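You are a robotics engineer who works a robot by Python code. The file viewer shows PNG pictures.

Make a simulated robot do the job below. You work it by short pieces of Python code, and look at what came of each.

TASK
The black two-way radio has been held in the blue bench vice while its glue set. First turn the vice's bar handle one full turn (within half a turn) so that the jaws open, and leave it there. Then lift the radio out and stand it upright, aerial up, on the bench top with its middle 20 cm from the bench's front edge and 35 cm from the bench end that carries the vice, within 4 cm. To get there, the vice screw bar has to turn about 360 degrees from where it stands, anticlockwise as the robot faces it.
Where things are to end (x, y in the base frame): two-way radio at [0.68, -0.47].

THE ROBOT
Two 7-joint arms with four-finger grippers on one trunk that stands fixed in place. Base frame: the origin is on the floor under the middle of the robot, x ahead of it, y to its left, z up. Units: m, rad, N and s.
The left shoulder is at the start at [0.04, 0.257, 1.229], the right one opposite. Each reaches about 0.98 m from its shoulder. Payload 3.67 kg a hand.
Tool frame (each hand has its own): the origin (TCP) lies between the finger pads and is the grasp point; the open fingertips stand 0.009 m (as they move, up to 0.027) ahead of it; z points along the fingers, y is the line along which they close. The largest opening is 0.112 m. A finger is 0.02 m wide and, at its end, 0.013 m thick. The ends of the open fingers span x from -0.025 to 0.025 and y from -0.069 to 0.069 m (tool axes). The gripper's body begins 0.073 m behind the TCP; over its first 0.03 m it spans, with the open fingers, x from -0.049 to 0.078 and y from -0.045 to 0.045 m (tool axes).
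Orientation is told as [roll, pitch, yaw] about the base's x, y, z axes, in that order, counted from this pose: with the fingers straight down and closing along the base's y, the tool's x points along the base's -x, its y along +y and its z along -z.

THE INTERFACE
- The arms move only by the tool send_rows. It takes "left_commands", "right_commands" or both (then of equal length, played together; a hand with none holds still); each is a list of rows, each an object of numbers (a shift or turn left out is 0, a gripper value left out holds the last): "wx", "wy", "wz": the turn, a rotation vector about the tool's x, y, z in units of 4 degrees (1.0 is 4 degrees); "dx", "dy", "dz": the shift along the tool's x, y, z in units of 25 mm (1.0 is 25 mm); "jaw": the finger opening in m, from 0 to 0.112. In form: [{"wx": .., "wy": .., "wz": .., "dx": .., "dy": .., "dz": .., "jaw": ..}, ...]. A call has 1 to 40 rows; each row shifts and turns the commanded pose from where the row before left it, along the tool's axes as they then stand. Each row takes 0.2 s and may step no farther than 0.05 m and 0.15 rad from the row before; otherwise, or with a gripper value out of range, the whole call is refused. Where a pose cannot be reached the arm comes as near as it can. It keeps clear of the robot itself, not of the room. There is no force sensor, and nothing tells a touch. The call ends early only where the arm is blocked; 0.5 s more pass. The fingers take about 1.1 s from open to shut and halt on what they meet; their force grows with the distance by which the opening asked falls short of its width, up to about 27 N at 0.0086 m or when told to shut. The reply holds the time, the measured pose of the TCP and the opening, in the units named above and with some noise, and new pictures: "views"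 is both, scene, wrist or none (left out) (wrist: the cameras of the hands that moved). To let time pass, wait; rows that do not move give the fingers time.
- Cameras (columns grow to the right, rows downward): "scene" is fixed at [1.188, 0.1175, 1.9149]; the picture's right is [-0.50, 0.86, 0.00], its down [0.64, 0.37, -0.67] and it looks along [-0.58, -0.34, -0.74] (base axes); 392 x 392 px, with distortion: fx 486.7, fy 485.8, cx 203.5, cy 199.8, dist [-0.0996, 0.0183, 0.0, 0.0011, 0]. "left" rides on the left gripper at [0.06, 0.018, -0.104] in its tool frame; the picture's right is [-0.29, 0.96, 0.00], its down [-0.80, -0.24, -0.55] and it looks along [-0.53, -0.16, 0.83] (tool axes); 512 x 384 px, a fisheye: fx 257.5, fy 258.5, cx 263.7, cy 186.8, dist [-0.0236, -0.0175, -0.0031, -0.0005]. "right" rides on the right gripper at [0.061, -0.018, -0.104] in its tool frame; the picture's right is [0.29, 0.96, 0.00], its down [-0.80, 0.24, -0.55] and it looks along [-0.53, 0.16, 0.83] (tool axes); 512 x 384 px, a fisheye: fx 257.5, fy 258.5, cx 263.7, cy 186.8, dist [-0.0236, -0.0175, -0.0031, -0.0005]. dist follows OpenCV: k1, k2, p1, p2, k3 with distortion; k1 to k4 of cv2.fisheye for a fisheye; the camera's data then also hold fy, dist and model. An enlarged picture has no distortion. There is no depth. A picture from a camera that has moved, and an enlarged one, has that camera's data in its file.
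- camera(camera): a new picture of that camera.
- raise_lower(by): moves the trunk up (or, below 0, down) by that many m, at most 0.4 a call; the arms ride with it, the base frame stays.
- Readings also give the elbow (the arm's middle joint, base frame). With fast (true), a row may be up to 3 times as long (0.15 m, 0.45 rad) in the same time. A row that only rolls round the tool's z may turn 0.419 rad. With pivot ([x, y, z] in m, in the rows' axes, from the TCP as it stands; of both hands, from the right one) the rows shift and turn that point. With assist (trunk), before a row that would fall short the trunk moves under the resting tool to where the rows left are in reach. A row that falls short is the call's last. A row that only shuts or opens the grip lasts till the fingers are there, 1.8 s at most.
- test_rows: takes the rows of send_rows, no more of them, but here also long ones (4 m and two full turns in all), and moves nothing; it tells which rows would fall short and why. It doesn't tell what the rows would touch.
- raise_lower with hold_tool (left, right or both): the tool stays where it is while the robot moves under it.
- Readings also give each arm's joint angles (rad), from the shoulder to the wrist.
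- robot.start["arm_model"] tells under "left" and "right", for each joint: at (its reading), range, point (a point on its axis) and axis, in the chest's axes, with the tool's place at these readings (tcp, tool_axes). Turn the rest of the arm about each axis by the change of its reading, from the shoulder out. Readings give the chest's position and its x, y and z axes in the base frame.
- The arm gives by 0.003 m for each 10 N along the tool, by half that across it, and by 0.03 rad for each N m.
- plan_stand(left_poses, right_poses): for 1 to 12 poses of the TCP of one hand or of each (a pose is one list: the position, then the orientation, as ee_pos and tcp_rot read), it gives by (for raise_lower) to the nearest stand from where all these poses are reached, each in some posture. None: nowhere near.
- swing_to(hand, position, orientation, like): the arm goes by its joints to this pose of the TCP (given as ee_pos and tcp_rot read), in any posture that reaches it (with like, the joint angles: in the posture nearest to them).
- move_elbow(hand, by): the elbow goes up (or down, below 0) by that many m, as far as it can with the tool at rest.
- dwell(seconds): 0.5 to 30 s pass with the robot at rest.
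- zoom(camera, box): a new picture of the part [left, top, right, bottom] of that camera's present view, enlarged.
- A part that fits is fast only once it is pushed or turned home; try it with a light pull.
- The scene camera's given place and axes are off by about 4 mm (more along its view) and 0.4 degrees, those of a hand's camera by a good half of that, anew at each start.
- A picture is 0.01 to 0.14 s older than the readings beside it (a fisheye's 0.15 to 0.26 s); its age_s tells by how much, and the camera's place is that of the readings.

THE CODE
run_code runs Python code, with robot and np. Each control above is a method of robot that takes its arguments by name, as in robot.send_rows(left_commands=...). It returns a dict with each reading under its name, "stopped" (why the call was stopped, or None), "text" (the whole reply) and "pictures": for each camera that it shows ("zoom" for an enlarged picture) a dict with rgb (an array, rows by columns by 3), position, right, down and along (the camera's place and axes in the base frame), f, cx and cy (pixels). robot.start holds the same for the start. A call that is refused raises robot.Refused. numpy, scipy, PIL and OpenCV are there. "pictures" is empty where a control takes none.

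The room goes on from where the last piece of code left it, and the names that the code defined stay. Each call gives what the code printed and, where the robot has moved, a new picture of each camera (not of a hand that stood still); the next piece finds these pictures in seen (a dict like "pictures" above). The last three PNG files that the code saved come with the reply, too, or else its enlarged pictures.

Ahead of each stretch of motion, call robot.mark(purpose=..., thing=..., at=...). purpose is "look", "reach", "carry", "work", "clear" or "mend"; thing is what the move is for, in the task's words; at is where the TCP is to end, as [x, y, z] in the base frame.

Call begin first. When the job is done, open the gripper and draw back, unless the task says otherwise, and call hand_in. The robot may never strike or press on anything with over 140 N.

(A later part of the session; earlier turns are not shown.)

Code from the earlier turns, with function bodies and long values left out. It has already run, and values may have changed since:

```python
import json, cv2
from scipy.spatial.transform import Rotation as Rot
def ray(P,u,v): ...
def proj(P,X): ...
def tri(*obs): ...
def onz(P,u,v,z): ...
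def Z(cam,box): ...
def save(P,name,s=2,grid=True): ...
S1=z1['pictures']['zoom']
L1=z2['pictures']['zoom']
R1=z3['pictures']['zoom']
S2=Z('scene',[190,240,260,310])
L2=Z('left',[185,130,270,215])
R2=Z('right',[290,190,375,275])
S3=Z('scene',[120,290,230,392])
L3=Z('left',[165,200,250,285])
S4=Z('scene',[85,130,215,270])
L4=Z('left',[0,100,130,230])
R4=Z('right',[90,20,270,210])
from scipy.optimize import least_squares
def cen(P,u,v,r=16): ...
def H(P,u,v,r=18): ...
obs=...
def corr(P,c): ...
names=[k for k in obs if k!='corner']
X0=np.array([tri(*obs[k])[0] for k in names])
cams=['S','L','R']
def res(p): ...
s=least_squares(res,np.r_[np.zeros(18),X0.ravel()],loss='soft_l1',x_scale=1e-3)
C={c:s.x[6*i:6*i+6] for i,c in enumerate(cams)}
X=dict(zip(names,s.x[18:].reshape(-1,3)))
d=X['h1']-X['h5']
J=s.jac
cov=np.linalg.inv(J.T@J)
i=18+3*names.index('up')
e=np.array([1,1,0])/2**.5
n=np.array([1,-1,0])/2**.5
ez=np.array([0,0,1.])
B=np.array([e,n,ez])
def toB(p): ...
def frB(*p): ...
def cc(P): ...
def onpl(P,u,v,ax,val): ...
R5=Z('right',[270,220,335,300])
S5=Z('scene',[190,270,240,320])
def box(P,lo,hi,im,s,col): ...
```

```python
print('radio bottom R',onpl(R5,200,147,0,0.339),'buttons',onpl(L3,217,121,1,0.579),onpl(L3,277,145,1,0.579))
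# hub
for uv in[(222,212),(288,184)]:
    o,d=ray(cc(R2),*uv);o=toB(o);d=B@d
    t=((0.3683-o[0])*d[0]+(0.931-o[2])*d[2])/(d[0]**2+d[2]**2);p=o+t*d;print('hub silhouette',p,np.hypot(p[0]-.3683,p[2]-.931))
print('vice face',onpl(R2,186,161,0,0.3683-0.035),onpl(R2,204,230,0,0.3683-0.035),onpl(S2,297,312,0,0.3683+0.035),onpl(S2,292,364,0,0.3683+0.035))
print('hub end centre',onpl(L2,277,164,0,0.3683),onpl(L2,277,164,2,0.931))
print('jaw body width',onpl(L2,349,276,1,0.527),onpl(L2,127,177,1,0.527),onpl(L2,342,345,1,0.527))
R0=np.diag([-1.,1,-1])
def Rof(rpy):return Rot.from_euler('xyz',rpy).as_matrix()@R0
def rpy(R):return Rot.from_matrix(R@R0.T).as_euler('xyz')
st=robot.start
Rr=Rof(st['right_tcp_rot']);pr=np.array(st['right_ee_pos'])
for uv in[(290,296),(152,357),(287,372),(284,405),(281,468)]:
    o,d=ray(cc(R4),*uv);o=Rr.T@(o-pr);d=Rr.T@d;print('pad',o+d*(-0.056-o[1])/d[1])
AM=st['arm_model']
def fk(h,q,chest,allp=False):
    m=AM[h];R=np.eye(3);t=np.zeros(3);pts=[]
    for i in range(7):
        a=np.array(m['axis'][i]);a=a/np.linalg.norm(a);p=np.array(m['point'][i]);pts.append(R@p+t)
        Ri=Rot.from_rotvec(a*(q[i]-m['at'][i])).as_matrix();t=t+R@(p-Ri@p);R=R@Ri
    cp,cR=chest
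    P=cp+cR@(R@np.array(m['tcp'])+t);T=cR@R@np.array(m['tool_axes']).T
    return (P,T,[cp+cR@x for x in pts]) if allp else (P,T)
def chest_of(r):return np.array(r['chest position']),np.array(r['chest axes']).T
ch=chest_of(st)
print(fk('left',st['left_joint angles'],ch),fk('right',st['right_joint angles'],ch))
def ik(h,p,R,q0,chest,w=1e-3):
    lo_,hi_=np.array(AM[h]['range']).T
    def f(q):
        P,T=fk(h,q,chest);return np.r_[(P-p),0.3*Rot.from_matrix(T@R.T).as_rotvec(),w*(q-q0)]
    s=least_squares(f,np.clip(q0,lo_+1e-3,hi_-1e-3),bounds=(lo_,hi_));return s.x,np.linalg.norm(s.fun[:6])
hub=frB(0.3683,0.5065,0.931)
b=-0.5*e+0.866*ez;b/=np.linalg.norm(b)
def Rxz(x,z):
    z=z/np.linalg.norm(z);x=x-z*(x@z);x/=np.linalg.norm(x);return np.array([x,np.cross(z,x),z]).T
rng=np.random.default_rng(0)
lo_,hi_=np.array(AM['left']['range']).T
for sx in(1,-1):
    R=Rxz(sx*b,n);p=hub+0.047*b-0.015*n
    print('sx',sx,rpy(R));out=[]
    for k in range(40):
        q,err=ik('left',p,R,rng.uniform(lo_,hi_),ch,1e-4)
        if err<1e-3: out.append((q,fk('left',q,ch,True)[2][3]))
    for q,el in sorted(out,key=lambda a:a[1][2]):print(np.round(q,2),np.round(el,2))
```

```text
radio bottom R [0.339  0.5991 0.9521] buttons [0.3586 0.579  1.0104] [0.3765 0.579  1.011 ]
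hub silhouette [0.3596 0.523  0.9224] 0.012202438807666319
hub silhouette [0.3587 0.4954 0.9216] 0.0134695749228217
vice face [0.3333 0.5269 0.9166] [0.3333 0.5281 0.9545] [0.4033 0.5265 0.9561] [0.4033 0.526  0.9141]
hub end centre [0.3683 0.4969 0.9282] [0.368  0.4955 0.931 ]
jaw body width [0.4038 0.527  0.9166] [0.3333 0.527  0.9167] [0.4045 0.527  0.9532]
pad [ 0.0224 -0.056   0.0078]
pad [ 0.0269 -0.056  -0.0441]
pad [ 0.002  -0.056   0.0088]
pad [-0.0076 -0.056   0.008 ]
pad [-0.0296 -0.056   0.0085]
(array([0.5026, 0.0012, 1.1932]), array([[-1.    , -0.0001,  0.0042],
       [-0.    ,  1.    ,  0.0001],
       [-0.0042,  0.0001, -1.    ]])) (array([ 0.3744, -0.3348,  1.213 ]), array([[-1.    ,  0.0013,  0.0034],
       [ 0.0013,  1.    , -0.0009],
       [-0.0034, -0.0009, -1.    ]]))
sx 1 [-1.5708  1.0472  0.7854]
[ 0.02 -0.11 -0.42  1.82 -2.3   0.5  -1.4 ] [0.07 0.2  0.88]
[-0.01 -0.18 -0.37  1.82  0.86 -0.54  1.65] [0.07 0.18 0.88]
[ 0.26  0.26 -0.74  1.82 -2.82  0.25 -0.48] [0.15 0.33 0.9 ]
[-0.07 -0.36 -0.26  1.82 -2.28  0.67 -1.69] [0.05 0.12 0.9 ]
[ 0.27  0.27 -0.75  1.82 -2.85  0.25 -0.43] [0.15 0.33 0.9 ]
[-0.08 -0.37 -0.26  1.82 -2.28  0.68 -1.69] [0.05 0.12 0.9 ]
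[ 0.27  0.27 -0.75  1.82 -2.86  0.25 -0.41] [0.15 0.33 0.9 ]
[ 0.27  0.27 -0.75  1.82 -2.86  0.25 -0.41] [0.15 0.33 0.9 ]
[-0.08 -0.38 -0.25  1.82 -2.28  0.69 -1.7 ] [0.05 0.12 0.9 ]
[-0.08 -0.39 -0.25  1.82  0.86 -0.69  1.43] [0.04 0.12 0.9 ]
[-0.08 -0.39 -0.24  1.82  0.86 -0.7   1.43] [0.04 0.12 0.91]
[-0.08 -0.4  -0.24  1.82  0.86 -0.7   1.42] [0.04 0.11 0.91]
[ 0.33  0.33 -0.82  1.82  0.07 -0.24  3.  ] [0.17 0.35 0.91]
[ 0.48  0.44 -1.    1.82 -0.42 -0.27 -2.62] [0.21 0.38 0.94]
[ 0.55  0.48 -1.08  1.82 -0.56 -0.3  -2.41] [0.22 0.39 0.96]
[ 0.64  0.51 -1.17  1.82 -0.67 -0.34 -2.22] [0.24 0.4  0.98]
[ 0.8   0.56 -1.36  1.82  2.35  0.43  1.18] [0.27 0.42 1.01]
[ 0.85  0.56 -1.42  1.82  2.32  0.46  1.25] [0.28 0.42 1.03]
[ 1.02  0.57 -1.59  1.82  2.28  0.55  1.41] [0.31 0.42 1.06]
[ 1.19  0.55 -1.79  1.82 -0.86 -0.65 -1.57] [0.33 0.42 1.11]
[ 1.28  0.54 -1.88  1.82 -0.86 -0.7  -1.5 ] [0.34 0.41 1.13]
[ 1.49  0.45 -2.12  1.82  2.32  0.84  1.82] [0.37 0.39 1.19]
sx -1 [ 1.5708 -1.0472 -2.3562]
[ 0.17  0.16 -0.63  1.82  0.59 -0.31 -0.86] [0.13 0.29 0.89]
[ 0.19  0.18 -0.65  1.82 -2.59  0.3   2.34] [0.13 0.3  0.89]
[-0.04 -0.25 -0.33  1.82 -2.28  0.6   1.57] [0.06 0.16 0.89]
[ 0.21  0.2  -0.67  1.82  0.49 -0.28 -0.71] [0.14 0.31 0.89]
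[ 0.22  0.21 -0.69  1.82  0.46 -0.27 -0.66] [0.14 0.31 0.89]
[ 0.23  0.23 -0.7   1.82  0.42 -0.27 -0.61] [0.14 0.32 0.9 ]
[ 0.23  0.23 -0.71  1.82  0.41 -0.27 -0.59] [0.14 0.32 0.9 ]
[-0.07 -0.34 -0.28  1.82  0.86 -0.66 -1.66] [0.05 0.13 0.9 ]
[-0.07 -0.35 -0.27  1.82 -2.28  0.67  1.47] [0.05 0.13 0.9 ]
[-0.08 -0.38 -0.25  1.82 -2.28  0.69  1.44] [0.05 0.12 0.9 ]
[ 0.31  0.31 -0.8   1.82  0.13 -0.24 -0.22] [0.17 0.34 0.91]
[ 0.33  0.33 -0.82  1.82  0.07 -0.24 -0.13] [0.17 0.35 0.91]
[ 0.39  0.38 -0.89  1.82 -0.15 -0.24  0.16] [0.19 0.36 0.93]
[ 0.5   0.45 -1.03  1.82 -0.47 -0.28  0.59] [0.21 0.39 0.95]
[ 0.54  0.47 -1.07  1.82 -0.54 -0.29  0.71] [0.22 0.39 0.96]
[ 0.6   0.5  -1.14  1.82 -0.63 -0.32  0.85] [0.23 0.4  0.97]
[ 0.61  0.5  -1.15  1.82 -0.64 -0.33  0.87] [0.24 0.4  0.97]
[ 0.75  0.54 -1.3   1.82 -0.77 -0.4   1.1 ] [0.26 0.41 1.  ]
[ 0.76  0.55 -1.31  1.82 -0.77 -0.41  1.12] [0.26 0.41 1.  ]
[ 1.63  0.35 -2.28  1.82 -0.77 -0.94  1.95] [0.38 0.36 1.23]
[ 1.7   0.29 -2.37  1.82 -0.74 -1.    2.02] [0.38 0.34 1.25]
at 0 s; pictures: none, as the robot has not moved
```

```python
def row_between(p0,Ra,p1,Rb,jaw=None):
    d=Ra.T@(p1-p0)/0.025;w=np.degrees(Rot.from_matrix(Ra.T@Rb).as_rotvec())/4
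    r=dict(dx=float(d[0]),dy=float(d[1]),dz=float(d[2]),wx=float(w[0]),wy=float(w[1]),wz=float(w[2]))
    if jaw is not None:r['jaw']=float(jaw)
    return r
def rows_of(poses,jaws=None):
    return [row_between(*poses[i],*poses[i+1],None if jaws is None else jaws[i]) for i in range(len(poses)-1)]
def slerp(Ra,Rb,s):return Ra@Rot.from_rotvec(s*Rot.from_matrix(Ra.T@Rb).as_rotvec()).as_matrix()
def pose(r,h):return np.array(r[h+'_ee_pos']),Rof(r[h+'_tcp_rot'])
def crank(p,R,ang,back=0):
    Q=Rot.from_rotvec(-n*ang).as_matrix();return hub+Q@(p-hub)-n*back,Q@R
pL,RL=pose(st,'left')
for sx in (1,-1):
    Rg=Rxz(sx*b,n);pg=hub+0.045*b-0.014*n;pp=pg-0.07*n
    print('angle',np.degrees(Rot.from_matrix(RL.T@Rg).magnitude()))
    ps=[(pL+(pp-pL)*s,slerp(RL,Rg,s)) for s in np.linspace(0,1,9)]+[(pg,Rg)]+[crank(pg,Rg,a) for a in np.linspace(0,2*np.pi,25)[1:]]
    t=robot.test_rows(left_commands=rows_of(ps));print(t)
# joint-space path to the low-elbow posture
Rg=Rxz(b,n)
q0=np.array(st['left_joint angles'])
for like in([0.45,0.42,-0.97,1.82,-0.35,-0.26,-2.7],[0.1,0.05,-0.55,1.82,-2.4,0.4,-1.1]):
    q1,err=ik('left',pp,Rg,np.array(like),ch);print(np.round(q1,2),err,fk('left',q1,ch,True)[2][3])
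    for s in np.linspace(0,1,11):
        P,T=fk('left',q0+(q1-q0)*s,ch);print(round(s,1),toB(P),B@T[:,2])
```

```text
angle 129.05062375454798
{'stopped': None, 'text': 'every row is in reach', 'every row is in reach': '', 'pictures': {}}
angle 111.7588138840215
{'stopped': None, 'text': 'left hand would fall short: row 6, 7, 8, 9, 10, 11, 12, 13, 14, 15, 25 (row 6: joint 5 at its end (1 is at the shoulder); short by 0.016 m and 0.14 rad; another posture of the arm reaches the last pose; with assist the robot looks for a place from which the rows are in reach)', 'left hand would fall short': 'row 6, 7, 8, 9, 10, 11, 12, 13, 14, 15, 25 (row 6: joint 5 at its end (1 is at the shoulder); short by 0.016 m and 0.14 rad; another posture of the arm reaches the last pose; with assist the robot looks for a place from which the rows are in reach)', 'pictures': {}}
[ 0.31  0.57 -0.91  2.01 -0.38 -0.25 -2.69] 1.3636753052710783e-06 [0.1533 0.427  0.9405]
0.0 [0.3562 0.3546 1.1932] [ 0.0031  0.0029 -1.    ]
0.1 [0.3045 0.3716 1.153 ] [-0.2921  0.0717 -0.9538]
0.2 [0.2553 0.384  1.1327] [-0.5598  0.1389 -0.817 ]
0.3 [0.217  0.3951 1.129 ] [-0.763   0.2189 -0.6082]
0.4 [0.1954 0.4073 1.1349] [-0.8757  0.3215 -0.3604]
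0.5 [0.1931 0.421  1.1419] [-0.8864  0.4486 -0.1145]
0.6 [0.2092 0.4352 1.1414] [-0.7999  0.5936  0.0881]
0.7 [0.2394 0.4466 1.1263] [-0.6357  0.7419  0.2134]
0.8 [0.2774 0.4512 1.0924] [-0.424   0.8732  0.2404]
0.9 [0.3153 0.4445 1.0392] [-0.2004  0.9657  0.165 ]
1.0 [0.3458 0.4225 0.97  ] [ 0.  1. -0.]
[-0.04  0.19 -0.51  2.01 -2.36  0.37 -1.11] 1.2125724721736362e-06 [0.0558 0.3101 0.8799]
0.0 [0.3562 0.3546 1.1932] [ 0.0031  0.0029 -1.    ]
0.1 [0.3245 0.3878 1.1467] [-0.1395  0.1263 -0.9822]
0.2 [0.2922 0.416  1.1112] [-0.2831  0.2513 -0.9256]
0.3 [0.264  0.4397 1.0861] [-0.4099  0.3773 -0.8305]
0.4 [0.2437 0.459  1.0697] [-0.5023  0.5035 -0.7031]
0.5 [0.2345 0.4737 1.0586] [-0.5462  0.6274 -0.5551]
0.6 [0.238  0.4825 1.0492] [-0.5332  0.7444 -0.402 ]
0.7 [0.2537 0.4838 1.0376] [-0.4625  0.8478 -0.2595]
0.8 [0.2794 0.4755 1.021 ] [-0.3406  0.9296 -0.141 ]
0.9 [0.3116 0.4555 0.9983] [-0.1808  0.9821 -0.0541]
1.0 [0.3458 0.4225 0.97  ] [ 0.  1. -0.]
at 0 s; pictures: scene
```

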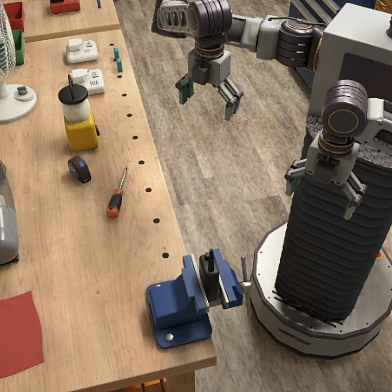

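```python
def ease(N,a=0.25,b_=None):
    b_=a if b_ is None else b_
    t=(np.arange(N)+.5)/N;v=np.minimum(1,np.minimum(t/a if a>0 else 1,(1-t)/b_ if b_>0 else 1));v=np.sin(v*np.pi/2)
    return np.r_[0,np.cumsum(v)/v.sum()]
Rg=Rxz(b,n);pg=hub+0.045*b-0.014*n;pp=pg-0.06*n
ss=ease(20,0.2)
ps=[(pL+(pp-pL)*s,slerp(RL,Rg,s)) for s in ss]
rows=rows_of(ps,0.112+(0.05-0.112)*np.minimum(1,ss[1:]*1.3))
print(max(np.linalg.norm([r['wx'],r['wy'],r['wz']]) for r in rows)*np.radians(4))
full=rows+rows_of([(pp,Rg),(pg,Rg)]+[crank(pg,Rg,a) for a in np.linspace(0,2*np.pi,20)[1:]])
t=robot.test_rows(left_commands=full);print(t['text'])
if t['text'].startswith('every'):
    robot.mark(purpose='reach',thing="the vice's bar handle",at=[float(x) for x in pg])
    r=robot.send_rows(left_commands=rows,views='both');print(r['text'])
    cmdL=(pp,Rg)
    print(pp,rpy(Rg))
```

```text
0.131518190271477
left hand would fall short: row 35, 36, 37, 38, 39, 40 (row 35: the arm would meet the robot's body; short by 0.015 m and 0.332 rad; another posture of the arm reaches the last pose; with assist the robot looks for a place from which the rows are in reach)
at 0 s; pictures: scene
```

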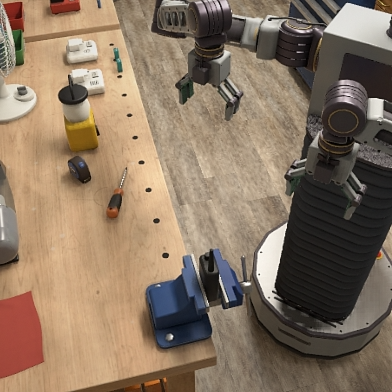

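```python
piv=np.array([-0.045,0,0.014])
def pv(ps,piv):return [(p+R@piv,R) for p,R in ps]
def trial(ps,piv,tot=360,N=12):
    rows=rows_of(pv(ps,piv))+[dict(wz=-tot/4/N,dz=-0.004/0.025/N)]*N
    try:
        t=robot.test_rows(left_commands=rows,pivot=[float(x) for x in piv]);return len(ps)-1,t['text']
    except Exception as ex: return repr(ex)
print(trial(ps+[(pg,Rg)],piv))
ps9=[(pL+(pp-pL)*s,slerp(RL,Rg,s)) for s in np.linspace(0,1,9)]
print(trial(ps9+[(pg,Rg)],piv,N=24))
for back in(0.05,0.07,0.09):
  for k in(1.0,1.5,0.7):
    pp_=pg-back*n
    ps_=[(pL+(pp_-pL)*s,slerp(RL,Rg,s**k)) for s in ss]
    print(back,k,trial(ps_+[(pg,Rg)],piv))
```

```text
(21, 'every row is in reach')
(9, 'every row is in reach')
0.05 1.0 (21, 'every row is in reach')
0.05 1.5 (21, 'every row is in reach')
0.05 0.7 (21, 'every row is in reach')
0.07 1.0 (21, 'every row is in reach')
0.07 1.5 (21, 'every row is in reach')
0.07 0.7 (21, 'every row is in reach')
0.09 1.0 (21, 'every row is in reach')
0.09 1.5 (21, 'every row is in reach')
0.09 0.7 (21, 'every row is in reach')
at 0 s; pictures: scene
```

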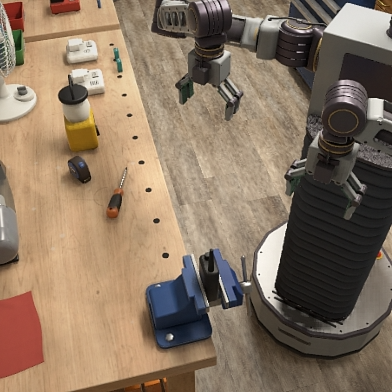

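```python
robot.mark(purpose='reach',thing="the vice's bar handle",at=[float(x) for x in pg])
r=robot.send_rows(left_commands=rows,views='both');print(r['text'])
cmdL=(pp,Rg)
print(pp,rpy(Rg))
print(robot.test_rows(left_commands=[dict(dz=0.06/0.025)]+[dict(wz=-90/36)]*36,pivot=[float(x) for x in piv])['text'])
```

```text
t: 5.5
left_ee_pos: [0.549, -0.0596, 0.9714]
left_tcp_rot: [-1.565, 1.042, 0.785]
left_finger_gap: 0.0501
left_joint angles: [0.152, 0.422, -0.719, 2.002, -2.883, 0.243, -0.365]
left_elbow: [0.1145, 0.3815, 0.9064]
right_ee_pos: [0.3805, -0.3382, 1.209]
right_tcp_rot: [0.001, 0.001, 0.0]
right_finger_gap: 0.1121
right_joint angles: [1.674, 1.388, -1.103, 2.197, -1.197, 2.009, -2.241]
right_elbow: [0.1305, -0.5958, 1.2524]
left joints allow a turn about the tool's z of: [2.618, -1.92]
trunk travel left (down, up): [-0.35, 0.164]
chest position: [0.0032, -0.0011, 1.2276]
chest axes: [[1.0, 0.0, -0.0032], [0.0, 1.0, 0.0013], [0.0032, -0.0013, 1.0]]
[ 0.5503 -0.0613  0.97  ] [-1.5708  1.0472  0.7854]
left hand would fall short: row 28, 29, 30, 31, 32, 33, 34, 35, 36, 37 (row 28: the arm would meet the robot's body; short by 0.01 m and 0.209 rad; another posture of the arm reaches the last pose; with assist the robot looks for a place from which the rows are in reach)
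at 5 s; pictures: scene, left
```

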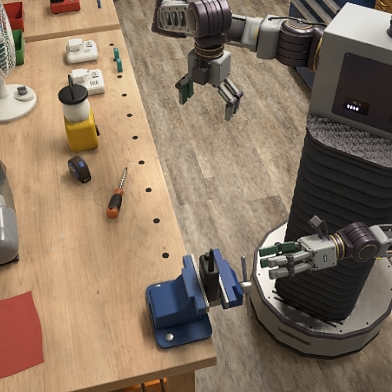

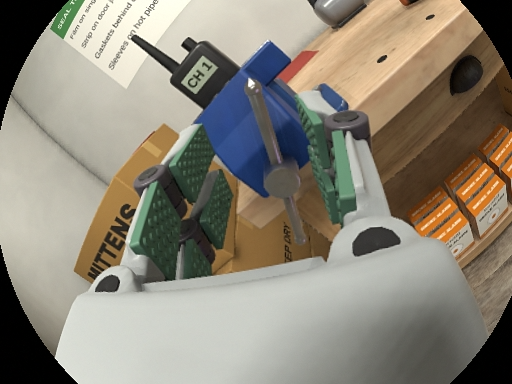

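```python
W1=Z('left',[215,65,345,255]);save(W1,'W1.png')
print({k:v for k,v in W1.items() if k!='rgb'})
for k in('up','lo','uptip','entry','knob','h1','h2'):print(k,proj(W1,X[k]))
print('hub end',proj(W1,hub-0.011*n))
S6=Z('scene',[225,215,335,325]);S6['id']='S';save(S6,'S6.png')
pn,Rn=pose(r,'left');print(Rn.T@(W1['position']-pn),Rn.T@W1['right'],Rn.T@W1['along'])
print(RL.T@(L1['position']-pL),RL.T@L1['right'],RL.T@L1['along'])
print(fk('left',r['left_joint angles'],chest_of(r)))
```

```text
{'position': array([ 0.4428, -0.0193,  1.0137]), 'right': array([-0.4853, -0.4786, -0.7317]), 'down': array([ 0.0417,  0.8233, -0.5661]), 'along': array([ 0.8734, -0.3052, -0.3796]), 'f': 626.8, 'cx': 208.9, 'cy': 335.5, 'age_s': 0.25}
up [175.8911  77.6766]
lo [295.8149 458.9403]
uptip [164.3123  45.9425]
entry [236.5241 270.7983]
knob [-19.1499 -85.4014]
h1 [553.4158 -43.2975]
h2 [ 829.2371 -304.4745]
hub end [249.0535 321.8795]
[ 0.0601  0.0195 -0.1035] [-0.2879  0.9576  0.0011] [-0.5306 -0.1605  0.8323]
[ 0.0587  0.0175 -0.1011] [-0.2865  0.9581 -0.0001] [-0.5306 -0.1585  0.8326]
(array([ 0.5447, -0.0581,  0.974 ]), array([[-0.3609, -0.6115,  0.7042],
       [-0.3559, -0.6076, -0.71  ],
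       [ 0.8621, -0.5068,  0.0016]]))
at 5 s; pictures: W1.png, S6.png
```

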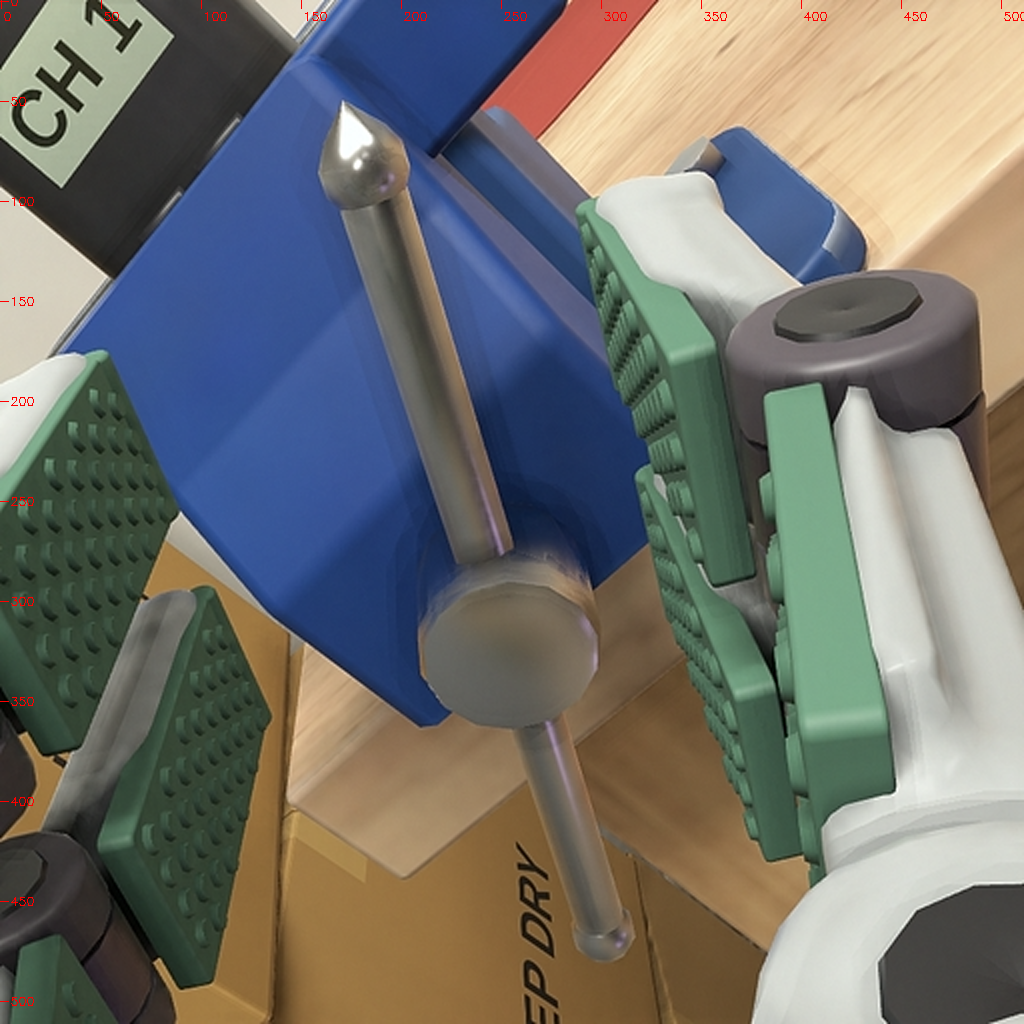

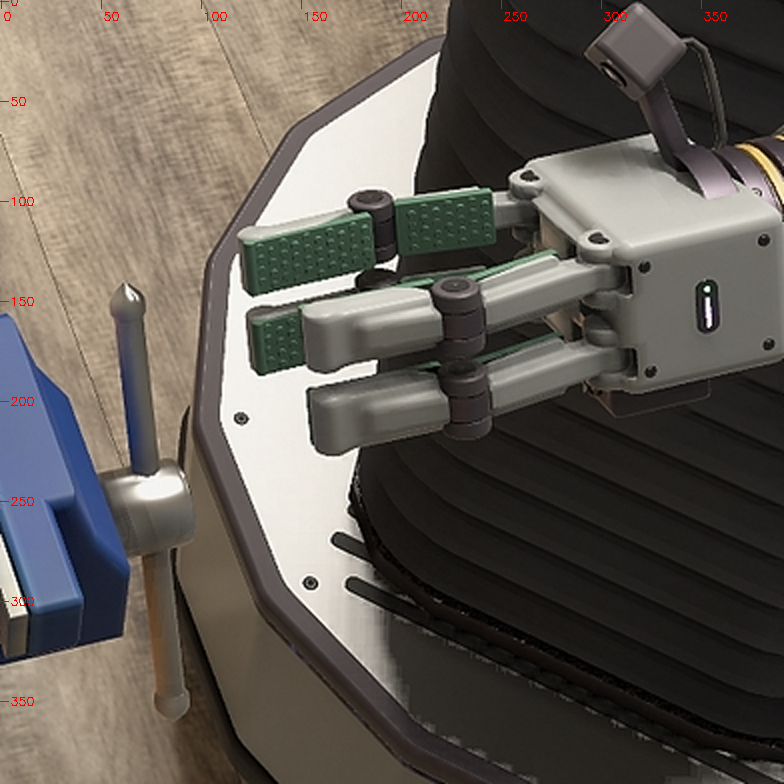

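```python
W1['id']='W'
for k,uv in dict(up=(181.5,82.5),uptip=(171.5,51),lo=(302,466.5),entry=(242,276.5)).items(): obs[k].append((W1,)+uv)
obs['hubend']=[(W1,255,326.5),(L2,277,164)]
names=[k for k in obs if k!='corner']
X0=np.array([tri(*obs[k])[0] for k in names])
cams=['S','L','R','W']
def res2(p):
    C={c:p[6*i:6*i+6] for i,c in enumerate(cams)};X=dict(zip(names,p[24:].reshape(-1,3)));r=[]
    for k in names:
        for P,u,v in obs[k]:
            s=0.5 if k[0]=='h' and len(k)==2 else 1.5
            r+=list((proj(corr(P,C[P['id']]),X[k])-[u,v])/s)
    a=S1['along'];t=C['S'][:3]
    r+=list((t-a*(t@a))/0.003)+[t@a/0.006]+list(C['S'][3:]/0.005)
    for c in 'LRW': r+=list(C[c][:3]/0.002)+list(C[c][3:]/0.0035)
    r+=list((RL.T@C['L'][:3]-Rn.T@C['W'][:3])/0.0012)+list((RL.T@C['L'][3:]-Rn.T@C['W'][3:])/0.002)
    hs=np.array([X['h%d'%i] for i in range(1,6)])
    r+=list((hs[:,2]-hs[:,2].mean())/0.0002)+list(np.diff(hs,2,axis=0).ravel()/0.0002)
    zs=np.array([X[k][2] for k in('mplateL','fplateL','mplateR','fplateR')]);r+=list((zs-zs.mean())/0.0005)
    return np.array(r)
s=least_squares(res2,np.r_[np.zeros(24),X0.ravel()],loss='soft_l1',x_scale=1e-3)
C={c:s.x[6*i:6*i+6] for i,c in enumerate(cams)};X=dict(zip(names,s.x[24:].reshape(-1,3)))
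print(C,s.cost)
for k in ['h1','up','lo','entry','hubend','knob','mplateL','fplateL']: print(k,toB(X[k]),[np.round(proj(cc(P),X[k])-[u,v],1) for P,u,v in obs[k]])
hub2=(X['up']+X['lo'])/2;print('hub',toB(hub2),B@(X['up']-X['lo']),'in tool',Rn.T@(hub2-pn))
for uv,y in[((52,175),-.025),((88,256),-.025),((106,294),-.025),((135,358),-.025),((288,102),.025),((318,235),.025)]:
    o,d=ray(cc(W1),*uv);o=Rn.T@(o-pn);d=Rn.T@d;print('pad',o+d*(y-o[1])/d[1])
def T(rows,piv_=piv):
    return robot.test_rows(left_commands=rows,pivot=[float(x) for x in piv_])['text'][:130]
for N in(8,12,18,24,36):
    print(N,T([dict(dz=0.06/0.025)]+[dict(wz=-90/N)]*N))
for rr in(0.035,0.04,0.05,0.055,0.0):
    print(rr,T([dict(dz=0.06/0.025,dx=(rr-0.045)/0.025)]+[dict(wz=-90/36)]*36,[-rr,0,0.014]))
```

```text
{'S': array([ 0.    ,  0.003 , -0.0041,  0.0028, -0.0033, -0.0002]), 'L': array([-0.0004, -0.0001,  0.001 ,  0.0008, -0.0012, -0.0011]), 'R': array([-0.0013,  0.0002, -0.002 ,  0.0011,  0.0057,  0.0023]), 'W': array([ 0.    ,  0.0001,  0.0001,  0.0011,  0.0001, -0.0002])} 9.073382839443866
h1 [0.1993 0.6645 0.8832] [array([0., 0.]), array([ 0. , -0.1])]
up [0.3306 0.5045 0.9935] [array([-0.4, -0.3]), array([-0.1, -0.1]), array([0.3, 0.4]), array([0.3, 0.2])]
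lo [0.4054 0.5044 0.8638] [array([-0.1, -0.4]), array([1.3, 0.2]), array([-0.1, -1.3]), array([-0.1, -1. ])]
entry [0.3613 0.5044 0.9404] [array([0.1, 1.4]), array([-0.9, -0.6]), array([0.4, 1.5]), array([ 0.2, -0.1])]
hubend [0.3674 0.4932 0.9295] [array([ 0., -0.]), array([ 0., -0.])]
knob [0.3529 0.5959 1.0714] [array([0.8, 1.2]), array([-0.8,  0.2])]
mplateL [0.438  0.577  1.0066] [array([ 0.4, -0.5]), array([0.1, 0.7])]
fplateL [0.4382 0.614  1.0067] [array([-0. , -0.5]), array([0.3, 0.3])]
hub [0.368  0.5045 0.9287] [-0.0748  0.0001  0.1297] in tool [-0.048   0.0022  0.0741]
pad [ 0.0267 -0.025   0.0243]
pad [ 0.0073 -0.025   0.0239]
pad [-0.0033 -0.025   0.0245]
pad [-0.0227 -0.025   0.0245]
pad [0.0298 0.025  0.0128]
pad [0.0035 0.025  0.0114]
8 left hand would fall short: row 7, 8, 9 (row 7: the arm would meet the robot's body; short by 0.026 m and 0.576 rad; another postu
12 left hand would fall short: row 9, 10, 11, 12, 13 (row 9: the arm would meet the robot's body; short by 0.003 m and 0.052 rad; ano
18 left hand would fall short: row 14, 15, 16, 17, 18, 19 (row 14: the arm would meet the robot's body; short by 0.013 m and 0.279 ra
24 left hand would fall short: row 17, 19, 20, 21, 22, 23, 24, 25 (row 17: the arm would meet the robot's body; short by 0.003 m and 
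36 left hand would fall short: row 28, 29, 30, 31, 32, 33, 34, 35, 36, 37 (row 28: the arm would meet the robot's body; short by 0.01
0.035 left hand would fall short: row 28, 29, 30, 31, 32, 33, 34, 35, 36, 37 (row 28: the arm would meet the robot's body; short by 0.00
0.04 left hand would fall short: row 28, 29, 30, 31, 32, 33, 34, 35, 36, 37 (row 28: the arm would meet the robot's body; short by 0.00
0.05 left hand would fall short: row 27, 28, 29, 30, 31, 32, 33, 34, 35, 36, 37 (row 27: the arm would meet the robot's body; short by 
0.055 left hand would fall short: row 27, 28, 29, 30, 31, 32, 33, 34, 35, 36, 37 (row 27: the arm would meet the robot's body; short by 
0.0 left hand would fall short: row 28, 29, 30, 31, 32, 33, 34, 35, 36, 37 (row 28: the arm would meet the robot's body; short by 0.0
at 5 s; pictures: scene
```

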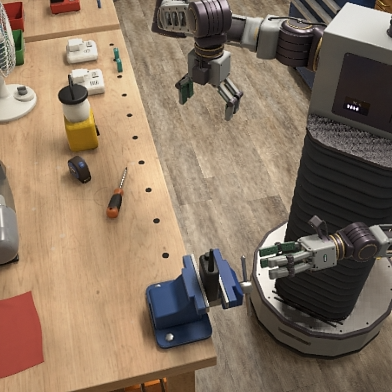

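```python
import time
hub=frB(0.3680,0.5045,0.9290)
def grasp(rr,ax,ay,depth=0.014):
    R=Rxz(b,n)@Rot.from_rotvec(np.radians([ax,ay,0])).as_matrix()
    return hub+rr*b-depth*R[:,2],R
def turn_test(rr,ax,ay,N=24,tot=370):
    p,R=grasp(rr,ax,ay);pv_=R.T@(hub-p)
    ps=[cmdL,(p,R)]+[crank(p,R,a,0.004*a/6.28) for a in np.radians(np.linspace(0,tot,N+1)[1:])]
    t=robot.test_rows(left_commands=rows_of(pv(ps,pv_)),pivot=[float(x) for x in pv_])['text']
    return 'OK' if t.startswith('every') else t.split('(row ')[1].split(':')[0]
t0=time.time()
for rr in(0.045,-0.045):
    print('rr',rr)
    for ay in(-10,-5,0,5,10):
        print(ay,[turn_test(rr,ax,ay) for ax in(-10,-5,0,5,10)],round(time.time()-t0))
```

```text
rr 0.045
-10 ['OK', 'OK', 'OK', '1', '1'] 5
-5 ['OK', 'OK', 'OK', 'OK', '1'] 11
0 ['OK', 'OK', '18', '20', 'OK'] 13
5 ['OK', 'OK', '18', '20', 'OK'] 16
10 ['OK', 'OK', '19', 'OK', 'OK'] 19
rr -0.045
-10 ['OK', 'OK', '19', '20', '1'] 25
-5 ['OK', 'OK', '19', '20', '2'] 32
0 ['OK', 'OK', '19', '20', 'OK'] 35
5 ['OK', 'OK', 'OK', 'OK', 'OK'] 37
10 ['OK', 'OK', 'OK', 'OK', 'OK'] 39
at 5 s; pictures: scene
```

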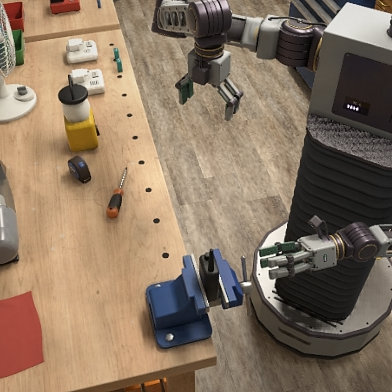

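```python
pg,Rg2=grasp(0.045,-8,-2,0.016)
pvt=Rg2.T@(hub-pg)
ss=ease(7,0.3)
ps=[(cmdL[0]+(pg-cmdL[0])*s,slerp(cmdL[1],Rg2,min(1,s*1.2))) for s in ss]
rows=rows_of(pv(ps,pvt),0.05-0.015*ss[1:])
tr=[crank(pg,Rg2,a,0.004*a/6.28) for a in np.radians(np.linspace(0,370,34))]
t=robot.test_rows(left_commands=rows+rows_of(pv(tr,pvt)),pivot=[float(x) for x in pvt])['text'];print(t)
if t.startswith('every'):
    robot.mark(purpose='reach',thing="the vice's bar handle",at=[float(x) for x in pg])
    r=robot.send_rows(left_commands=rows,pivot=[float(x) for x in pvt],views='none');print(r['text'])
    cmdL=(pg,Rg2)
    pn,Rn=pose(r,'left');print('err',B@(pn-pg),np.degrees(Rot.from_matrix(Rg2.T@Rn).as_rotvec()))
    S7=Z('scene',[215,240,295,320]);S7['id']='S';save(S7,'S7.png')
    W2=Z('left',[160,60,350,280]);save(W2,'W2.png')
```

```text
every row is in reach
t: 7.1
left_ee_pos: [0.5905, -0.0994, 0.9709]
left_tcp_rot: [-1.372, 1.045, 0.851]
left_finger_gap: 0.0356
left_joint angles: [0.391, 0.398, -0.826, 1.852, -2.578, 0.33, -0.515]
left_elbow: [0.1877, 0.3704, 0.9319]
right_ee_pos: [0.3806, -0.3383, 1.2089]
right_tcp_rot: [0.001, 0.001, 0.0]
right_finger_gap: 0.1121
right_joint angles: [1.676, 1.386, -1.101, 2.197, -1.196, 2.011, -2.239]
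right_elbow: [0.1305, -0.5958, 1.2524]
left joints allow a turn about the tool's z of: [2.793, -1.571]
trunk travel left (down, up): [-0.35, 0.164]
chest position: [0.0044, -0.0016, 1.2279]
chest axes: [[1.0, 0.0001, -0.0037], [-0.0001, 1.0, 0.0015], [0.0037, -0.0015, 1.0]]
err [ 0.0001 -0.0008  0.0013] [-0.1371  0.1165 -0.0519]
at 7 s; pictures: scene, left, S7.png, W2.png
```

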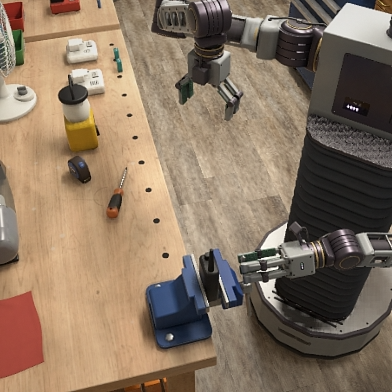

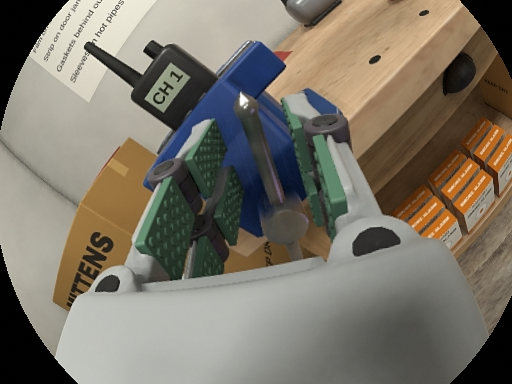

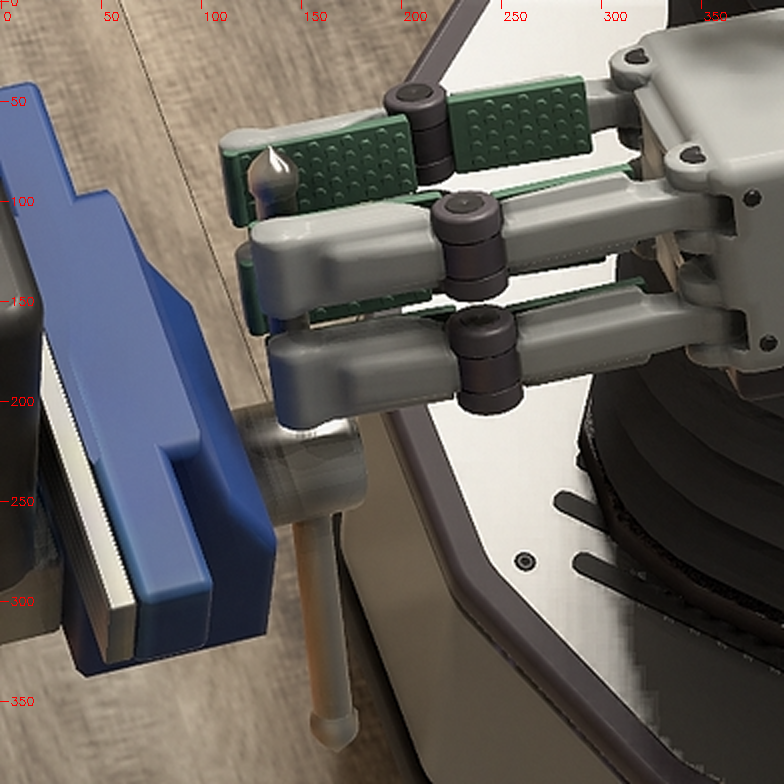

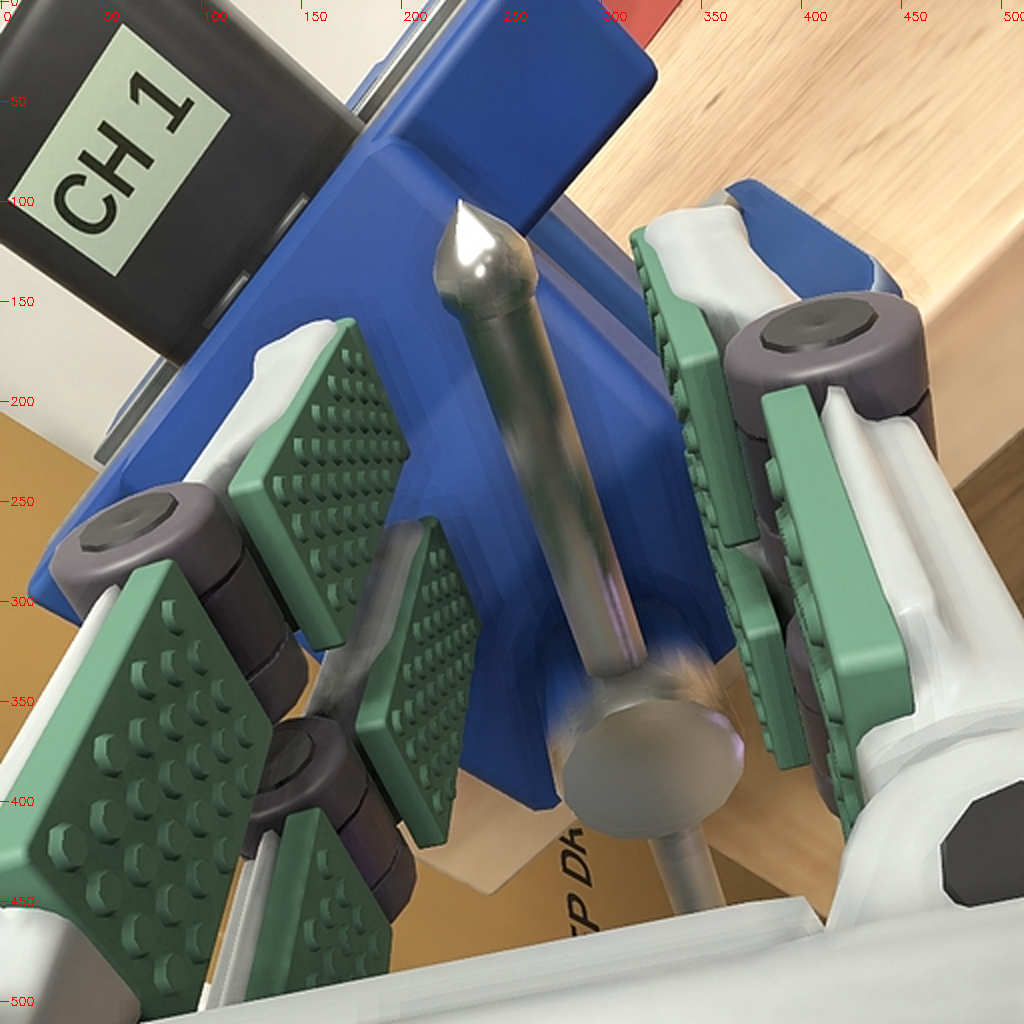

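```python
r=robot.send_rows(left_commands=[dict(jaw=0.0)],views='none');print(r['text'])
pn,Rn=pose(r,'left');print('err',B@(pn-pg),np.degrees(Rot.from_matrix(Rg2.T@Rn).as_rotvec()))
tr=[crank(pg,Rg2,a,0.004*a/6.28) for a in np.radians(np.linspace(0,370,41))]
print(robot.test_rows(left_commands=rows_of(pv(tr,pvt)),pivot=[float(x) for x in pvt])['text'])
S7=Z('scene',[215,240,295,320]);S7['id']='S';save(S7,'S7.png')
W3=Z('left',[160,60,350,280]);save(W3,'W3.png')
```

```text
t: 7.9
left_ee_pos: [0.591, -0.0993, 0.9704]
left_tcp_rot: [-1.368, 1.046, 0.852]
left_finger_gap: 0.012
left_joint angles: [0.393, 0.398, -0.827, 1.848, -2.576, 0.33, -0.515]
left_elbow: [0.1892, 0.3709, 0.9285]
right_ee_pos: [0.3805, -0.3381, 1.209]
right_tcp_rot: [0.001, 0.001, 0.0]
right_finger_gap: 0.1121
right_joint angles: [1.676, 1.386, -1.101, 2.197, -1.196, 2.011, -2.239]
right_elbow: [0.1305, -0.5958, 1.2524]
left joints allow a turn about the tool's z of: [2.793, -1.571]
trunk travel left (down, up): [-0.35, 0.164]
chest position: [0.0043, -0.0015, 1.2279]
chest axes: [[1.0, 0.0, -0.0036], [0.0, 1.0, 0.0013], [0.0036, -0.0013, 1.0]]
err [ 0.0005 -0.0005  0.0008] [-0.3168  0.0997 -0.1136]
every row is in reach
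at 8 s; pictures: scene, left, S7.png, W3.png
```

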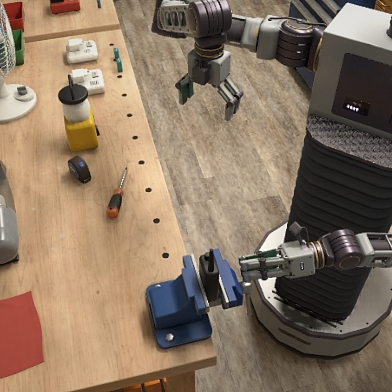

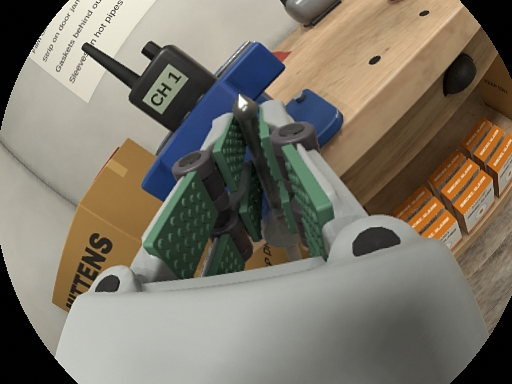

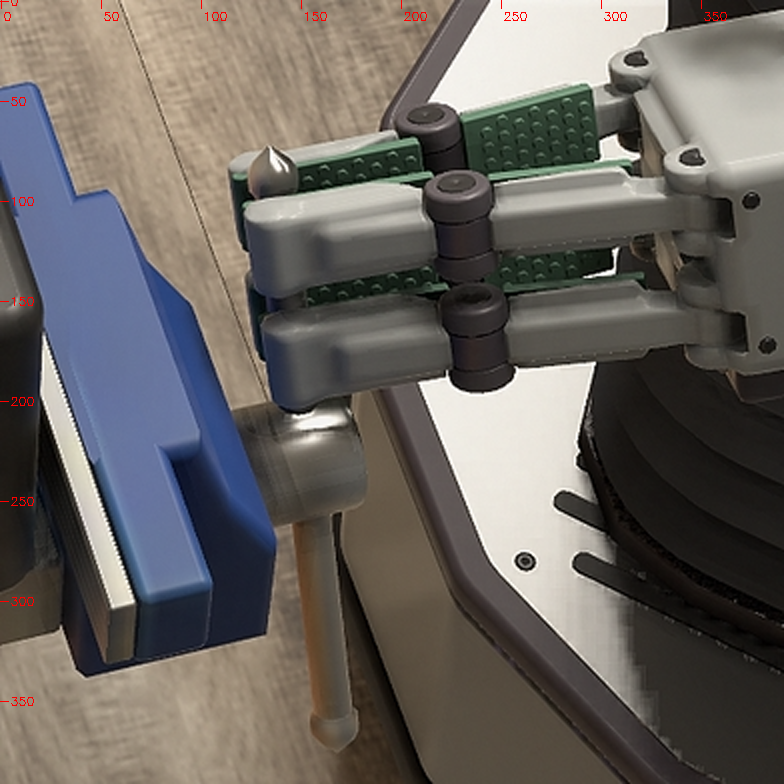

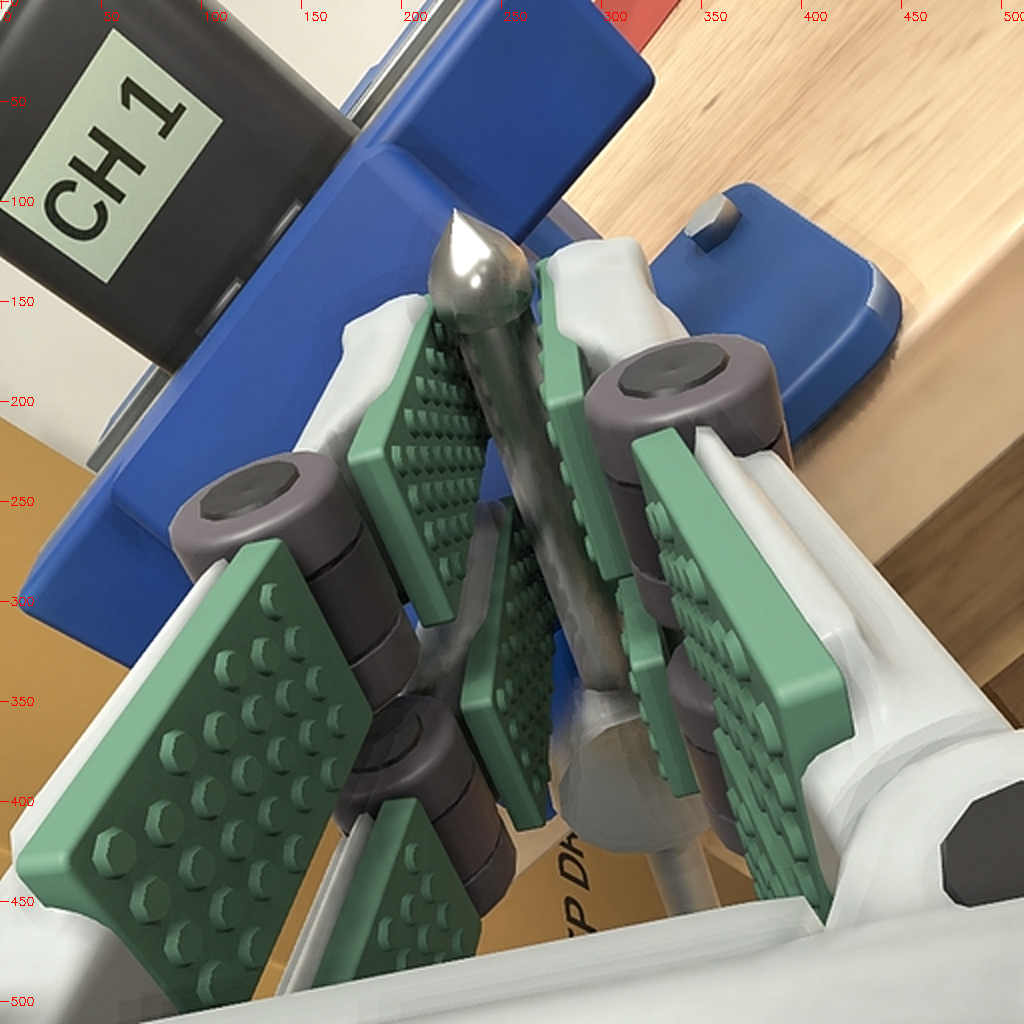

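```python
def ang_of(R):
    x=R[:,0];x0=Rg2[:,0];f=lambda v:np.arctan2(v@e,v@ez);return np.degrees(f(x)-f(x0))%360
pend=crank(pg,Rg2,2*np.pi,0.004)[0]
robot.mark(purpose='work',thing="the vice's bar handle",at=[float(x) for x in pend])
A=np.radians(120)*ease(19,0.25,0.12)
print(np.degrees(np.diff(A)).round(1))
tr=[crank(pg,Rg2,a,0.004*a/(2*np.pi)) for a in A]
r=robot.send_rows(left_commands=rows_of(pv(tr,pvt)),pivot=[float(x) for x in pvt],views='none');print(r['text'])
cmdL=tr[-1]
pn,Rn=pose(r,'left');print('angle',ang_of(Rn),'err',B@(pn-cmdL[0]),np.degrees(Rot.from_matrix(cmdL[1].T@Rn).as_rotvec()))
tr2=[crank(pg,Rg2,a,0.004*a/(2*np.pi)) for a in np.radians(np.linspace(120,365,33))]
print(robot.test_rows(left_commands=rows_of(pv(tr2,pvt)),pivot=[float(x) for x in pvt])['text'])
S8=Z('scene',[190,240,260,310]);S8['id']='S';save(S8,'S8.png')
W4=Z('left',[160,60,350,280]);save(W4,'W4.png')
```

```text
[1.2 3.5 5.4 6.7 7.3 7.3 7.3 7.3 7.3 7.3 7.3 7.3 7.3 7.3 7.3 7.3 7.3 6.3
 2.5]
t: 12.1
left_ee_pos: [0.64, -0.0479, 0.9261]
left_tcp_rot: [1.707, 0.009, -2.379]
left_finger_gap: 0.012
left_joint angles: [0.784, 0.593, -1.381, 1.599, -1.707, -0.436, 1.049]
left_elbow: [0.2648, 0.4272, 1.0113]
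right_ee_pos: [0.3816, -0.3385, 1.2093]
right_tcp_rot: [0.001, 0.001, 0.0]
right_finger_gap: 0.1121
right_joint angles: [1.676, 1.389, -1.1, 2.201, -1.192, 2.011, -2.239]
right_elbow: [0.1279, -0.5965, 1.254]
left joints allow a turn about the tool's z of: [4.887, -1.92]
trunk travel left (down, up): [-0.35, 0.164]
chest position: [0.0059, -0.0012, 1.2278]
chest axes: [[1.0, -0.0001, -0.0052], [0.0001, 1.0, 0.001], [0.0052, -0.001, 1.0]]
angle 119.62440168421996 err [ 0.0051 -0.0009 -0.0007] [0.1984 0.6287 0.4664]
every row is in reach
at 12 s; pictures: scene, left, S8.png, W4.png
```

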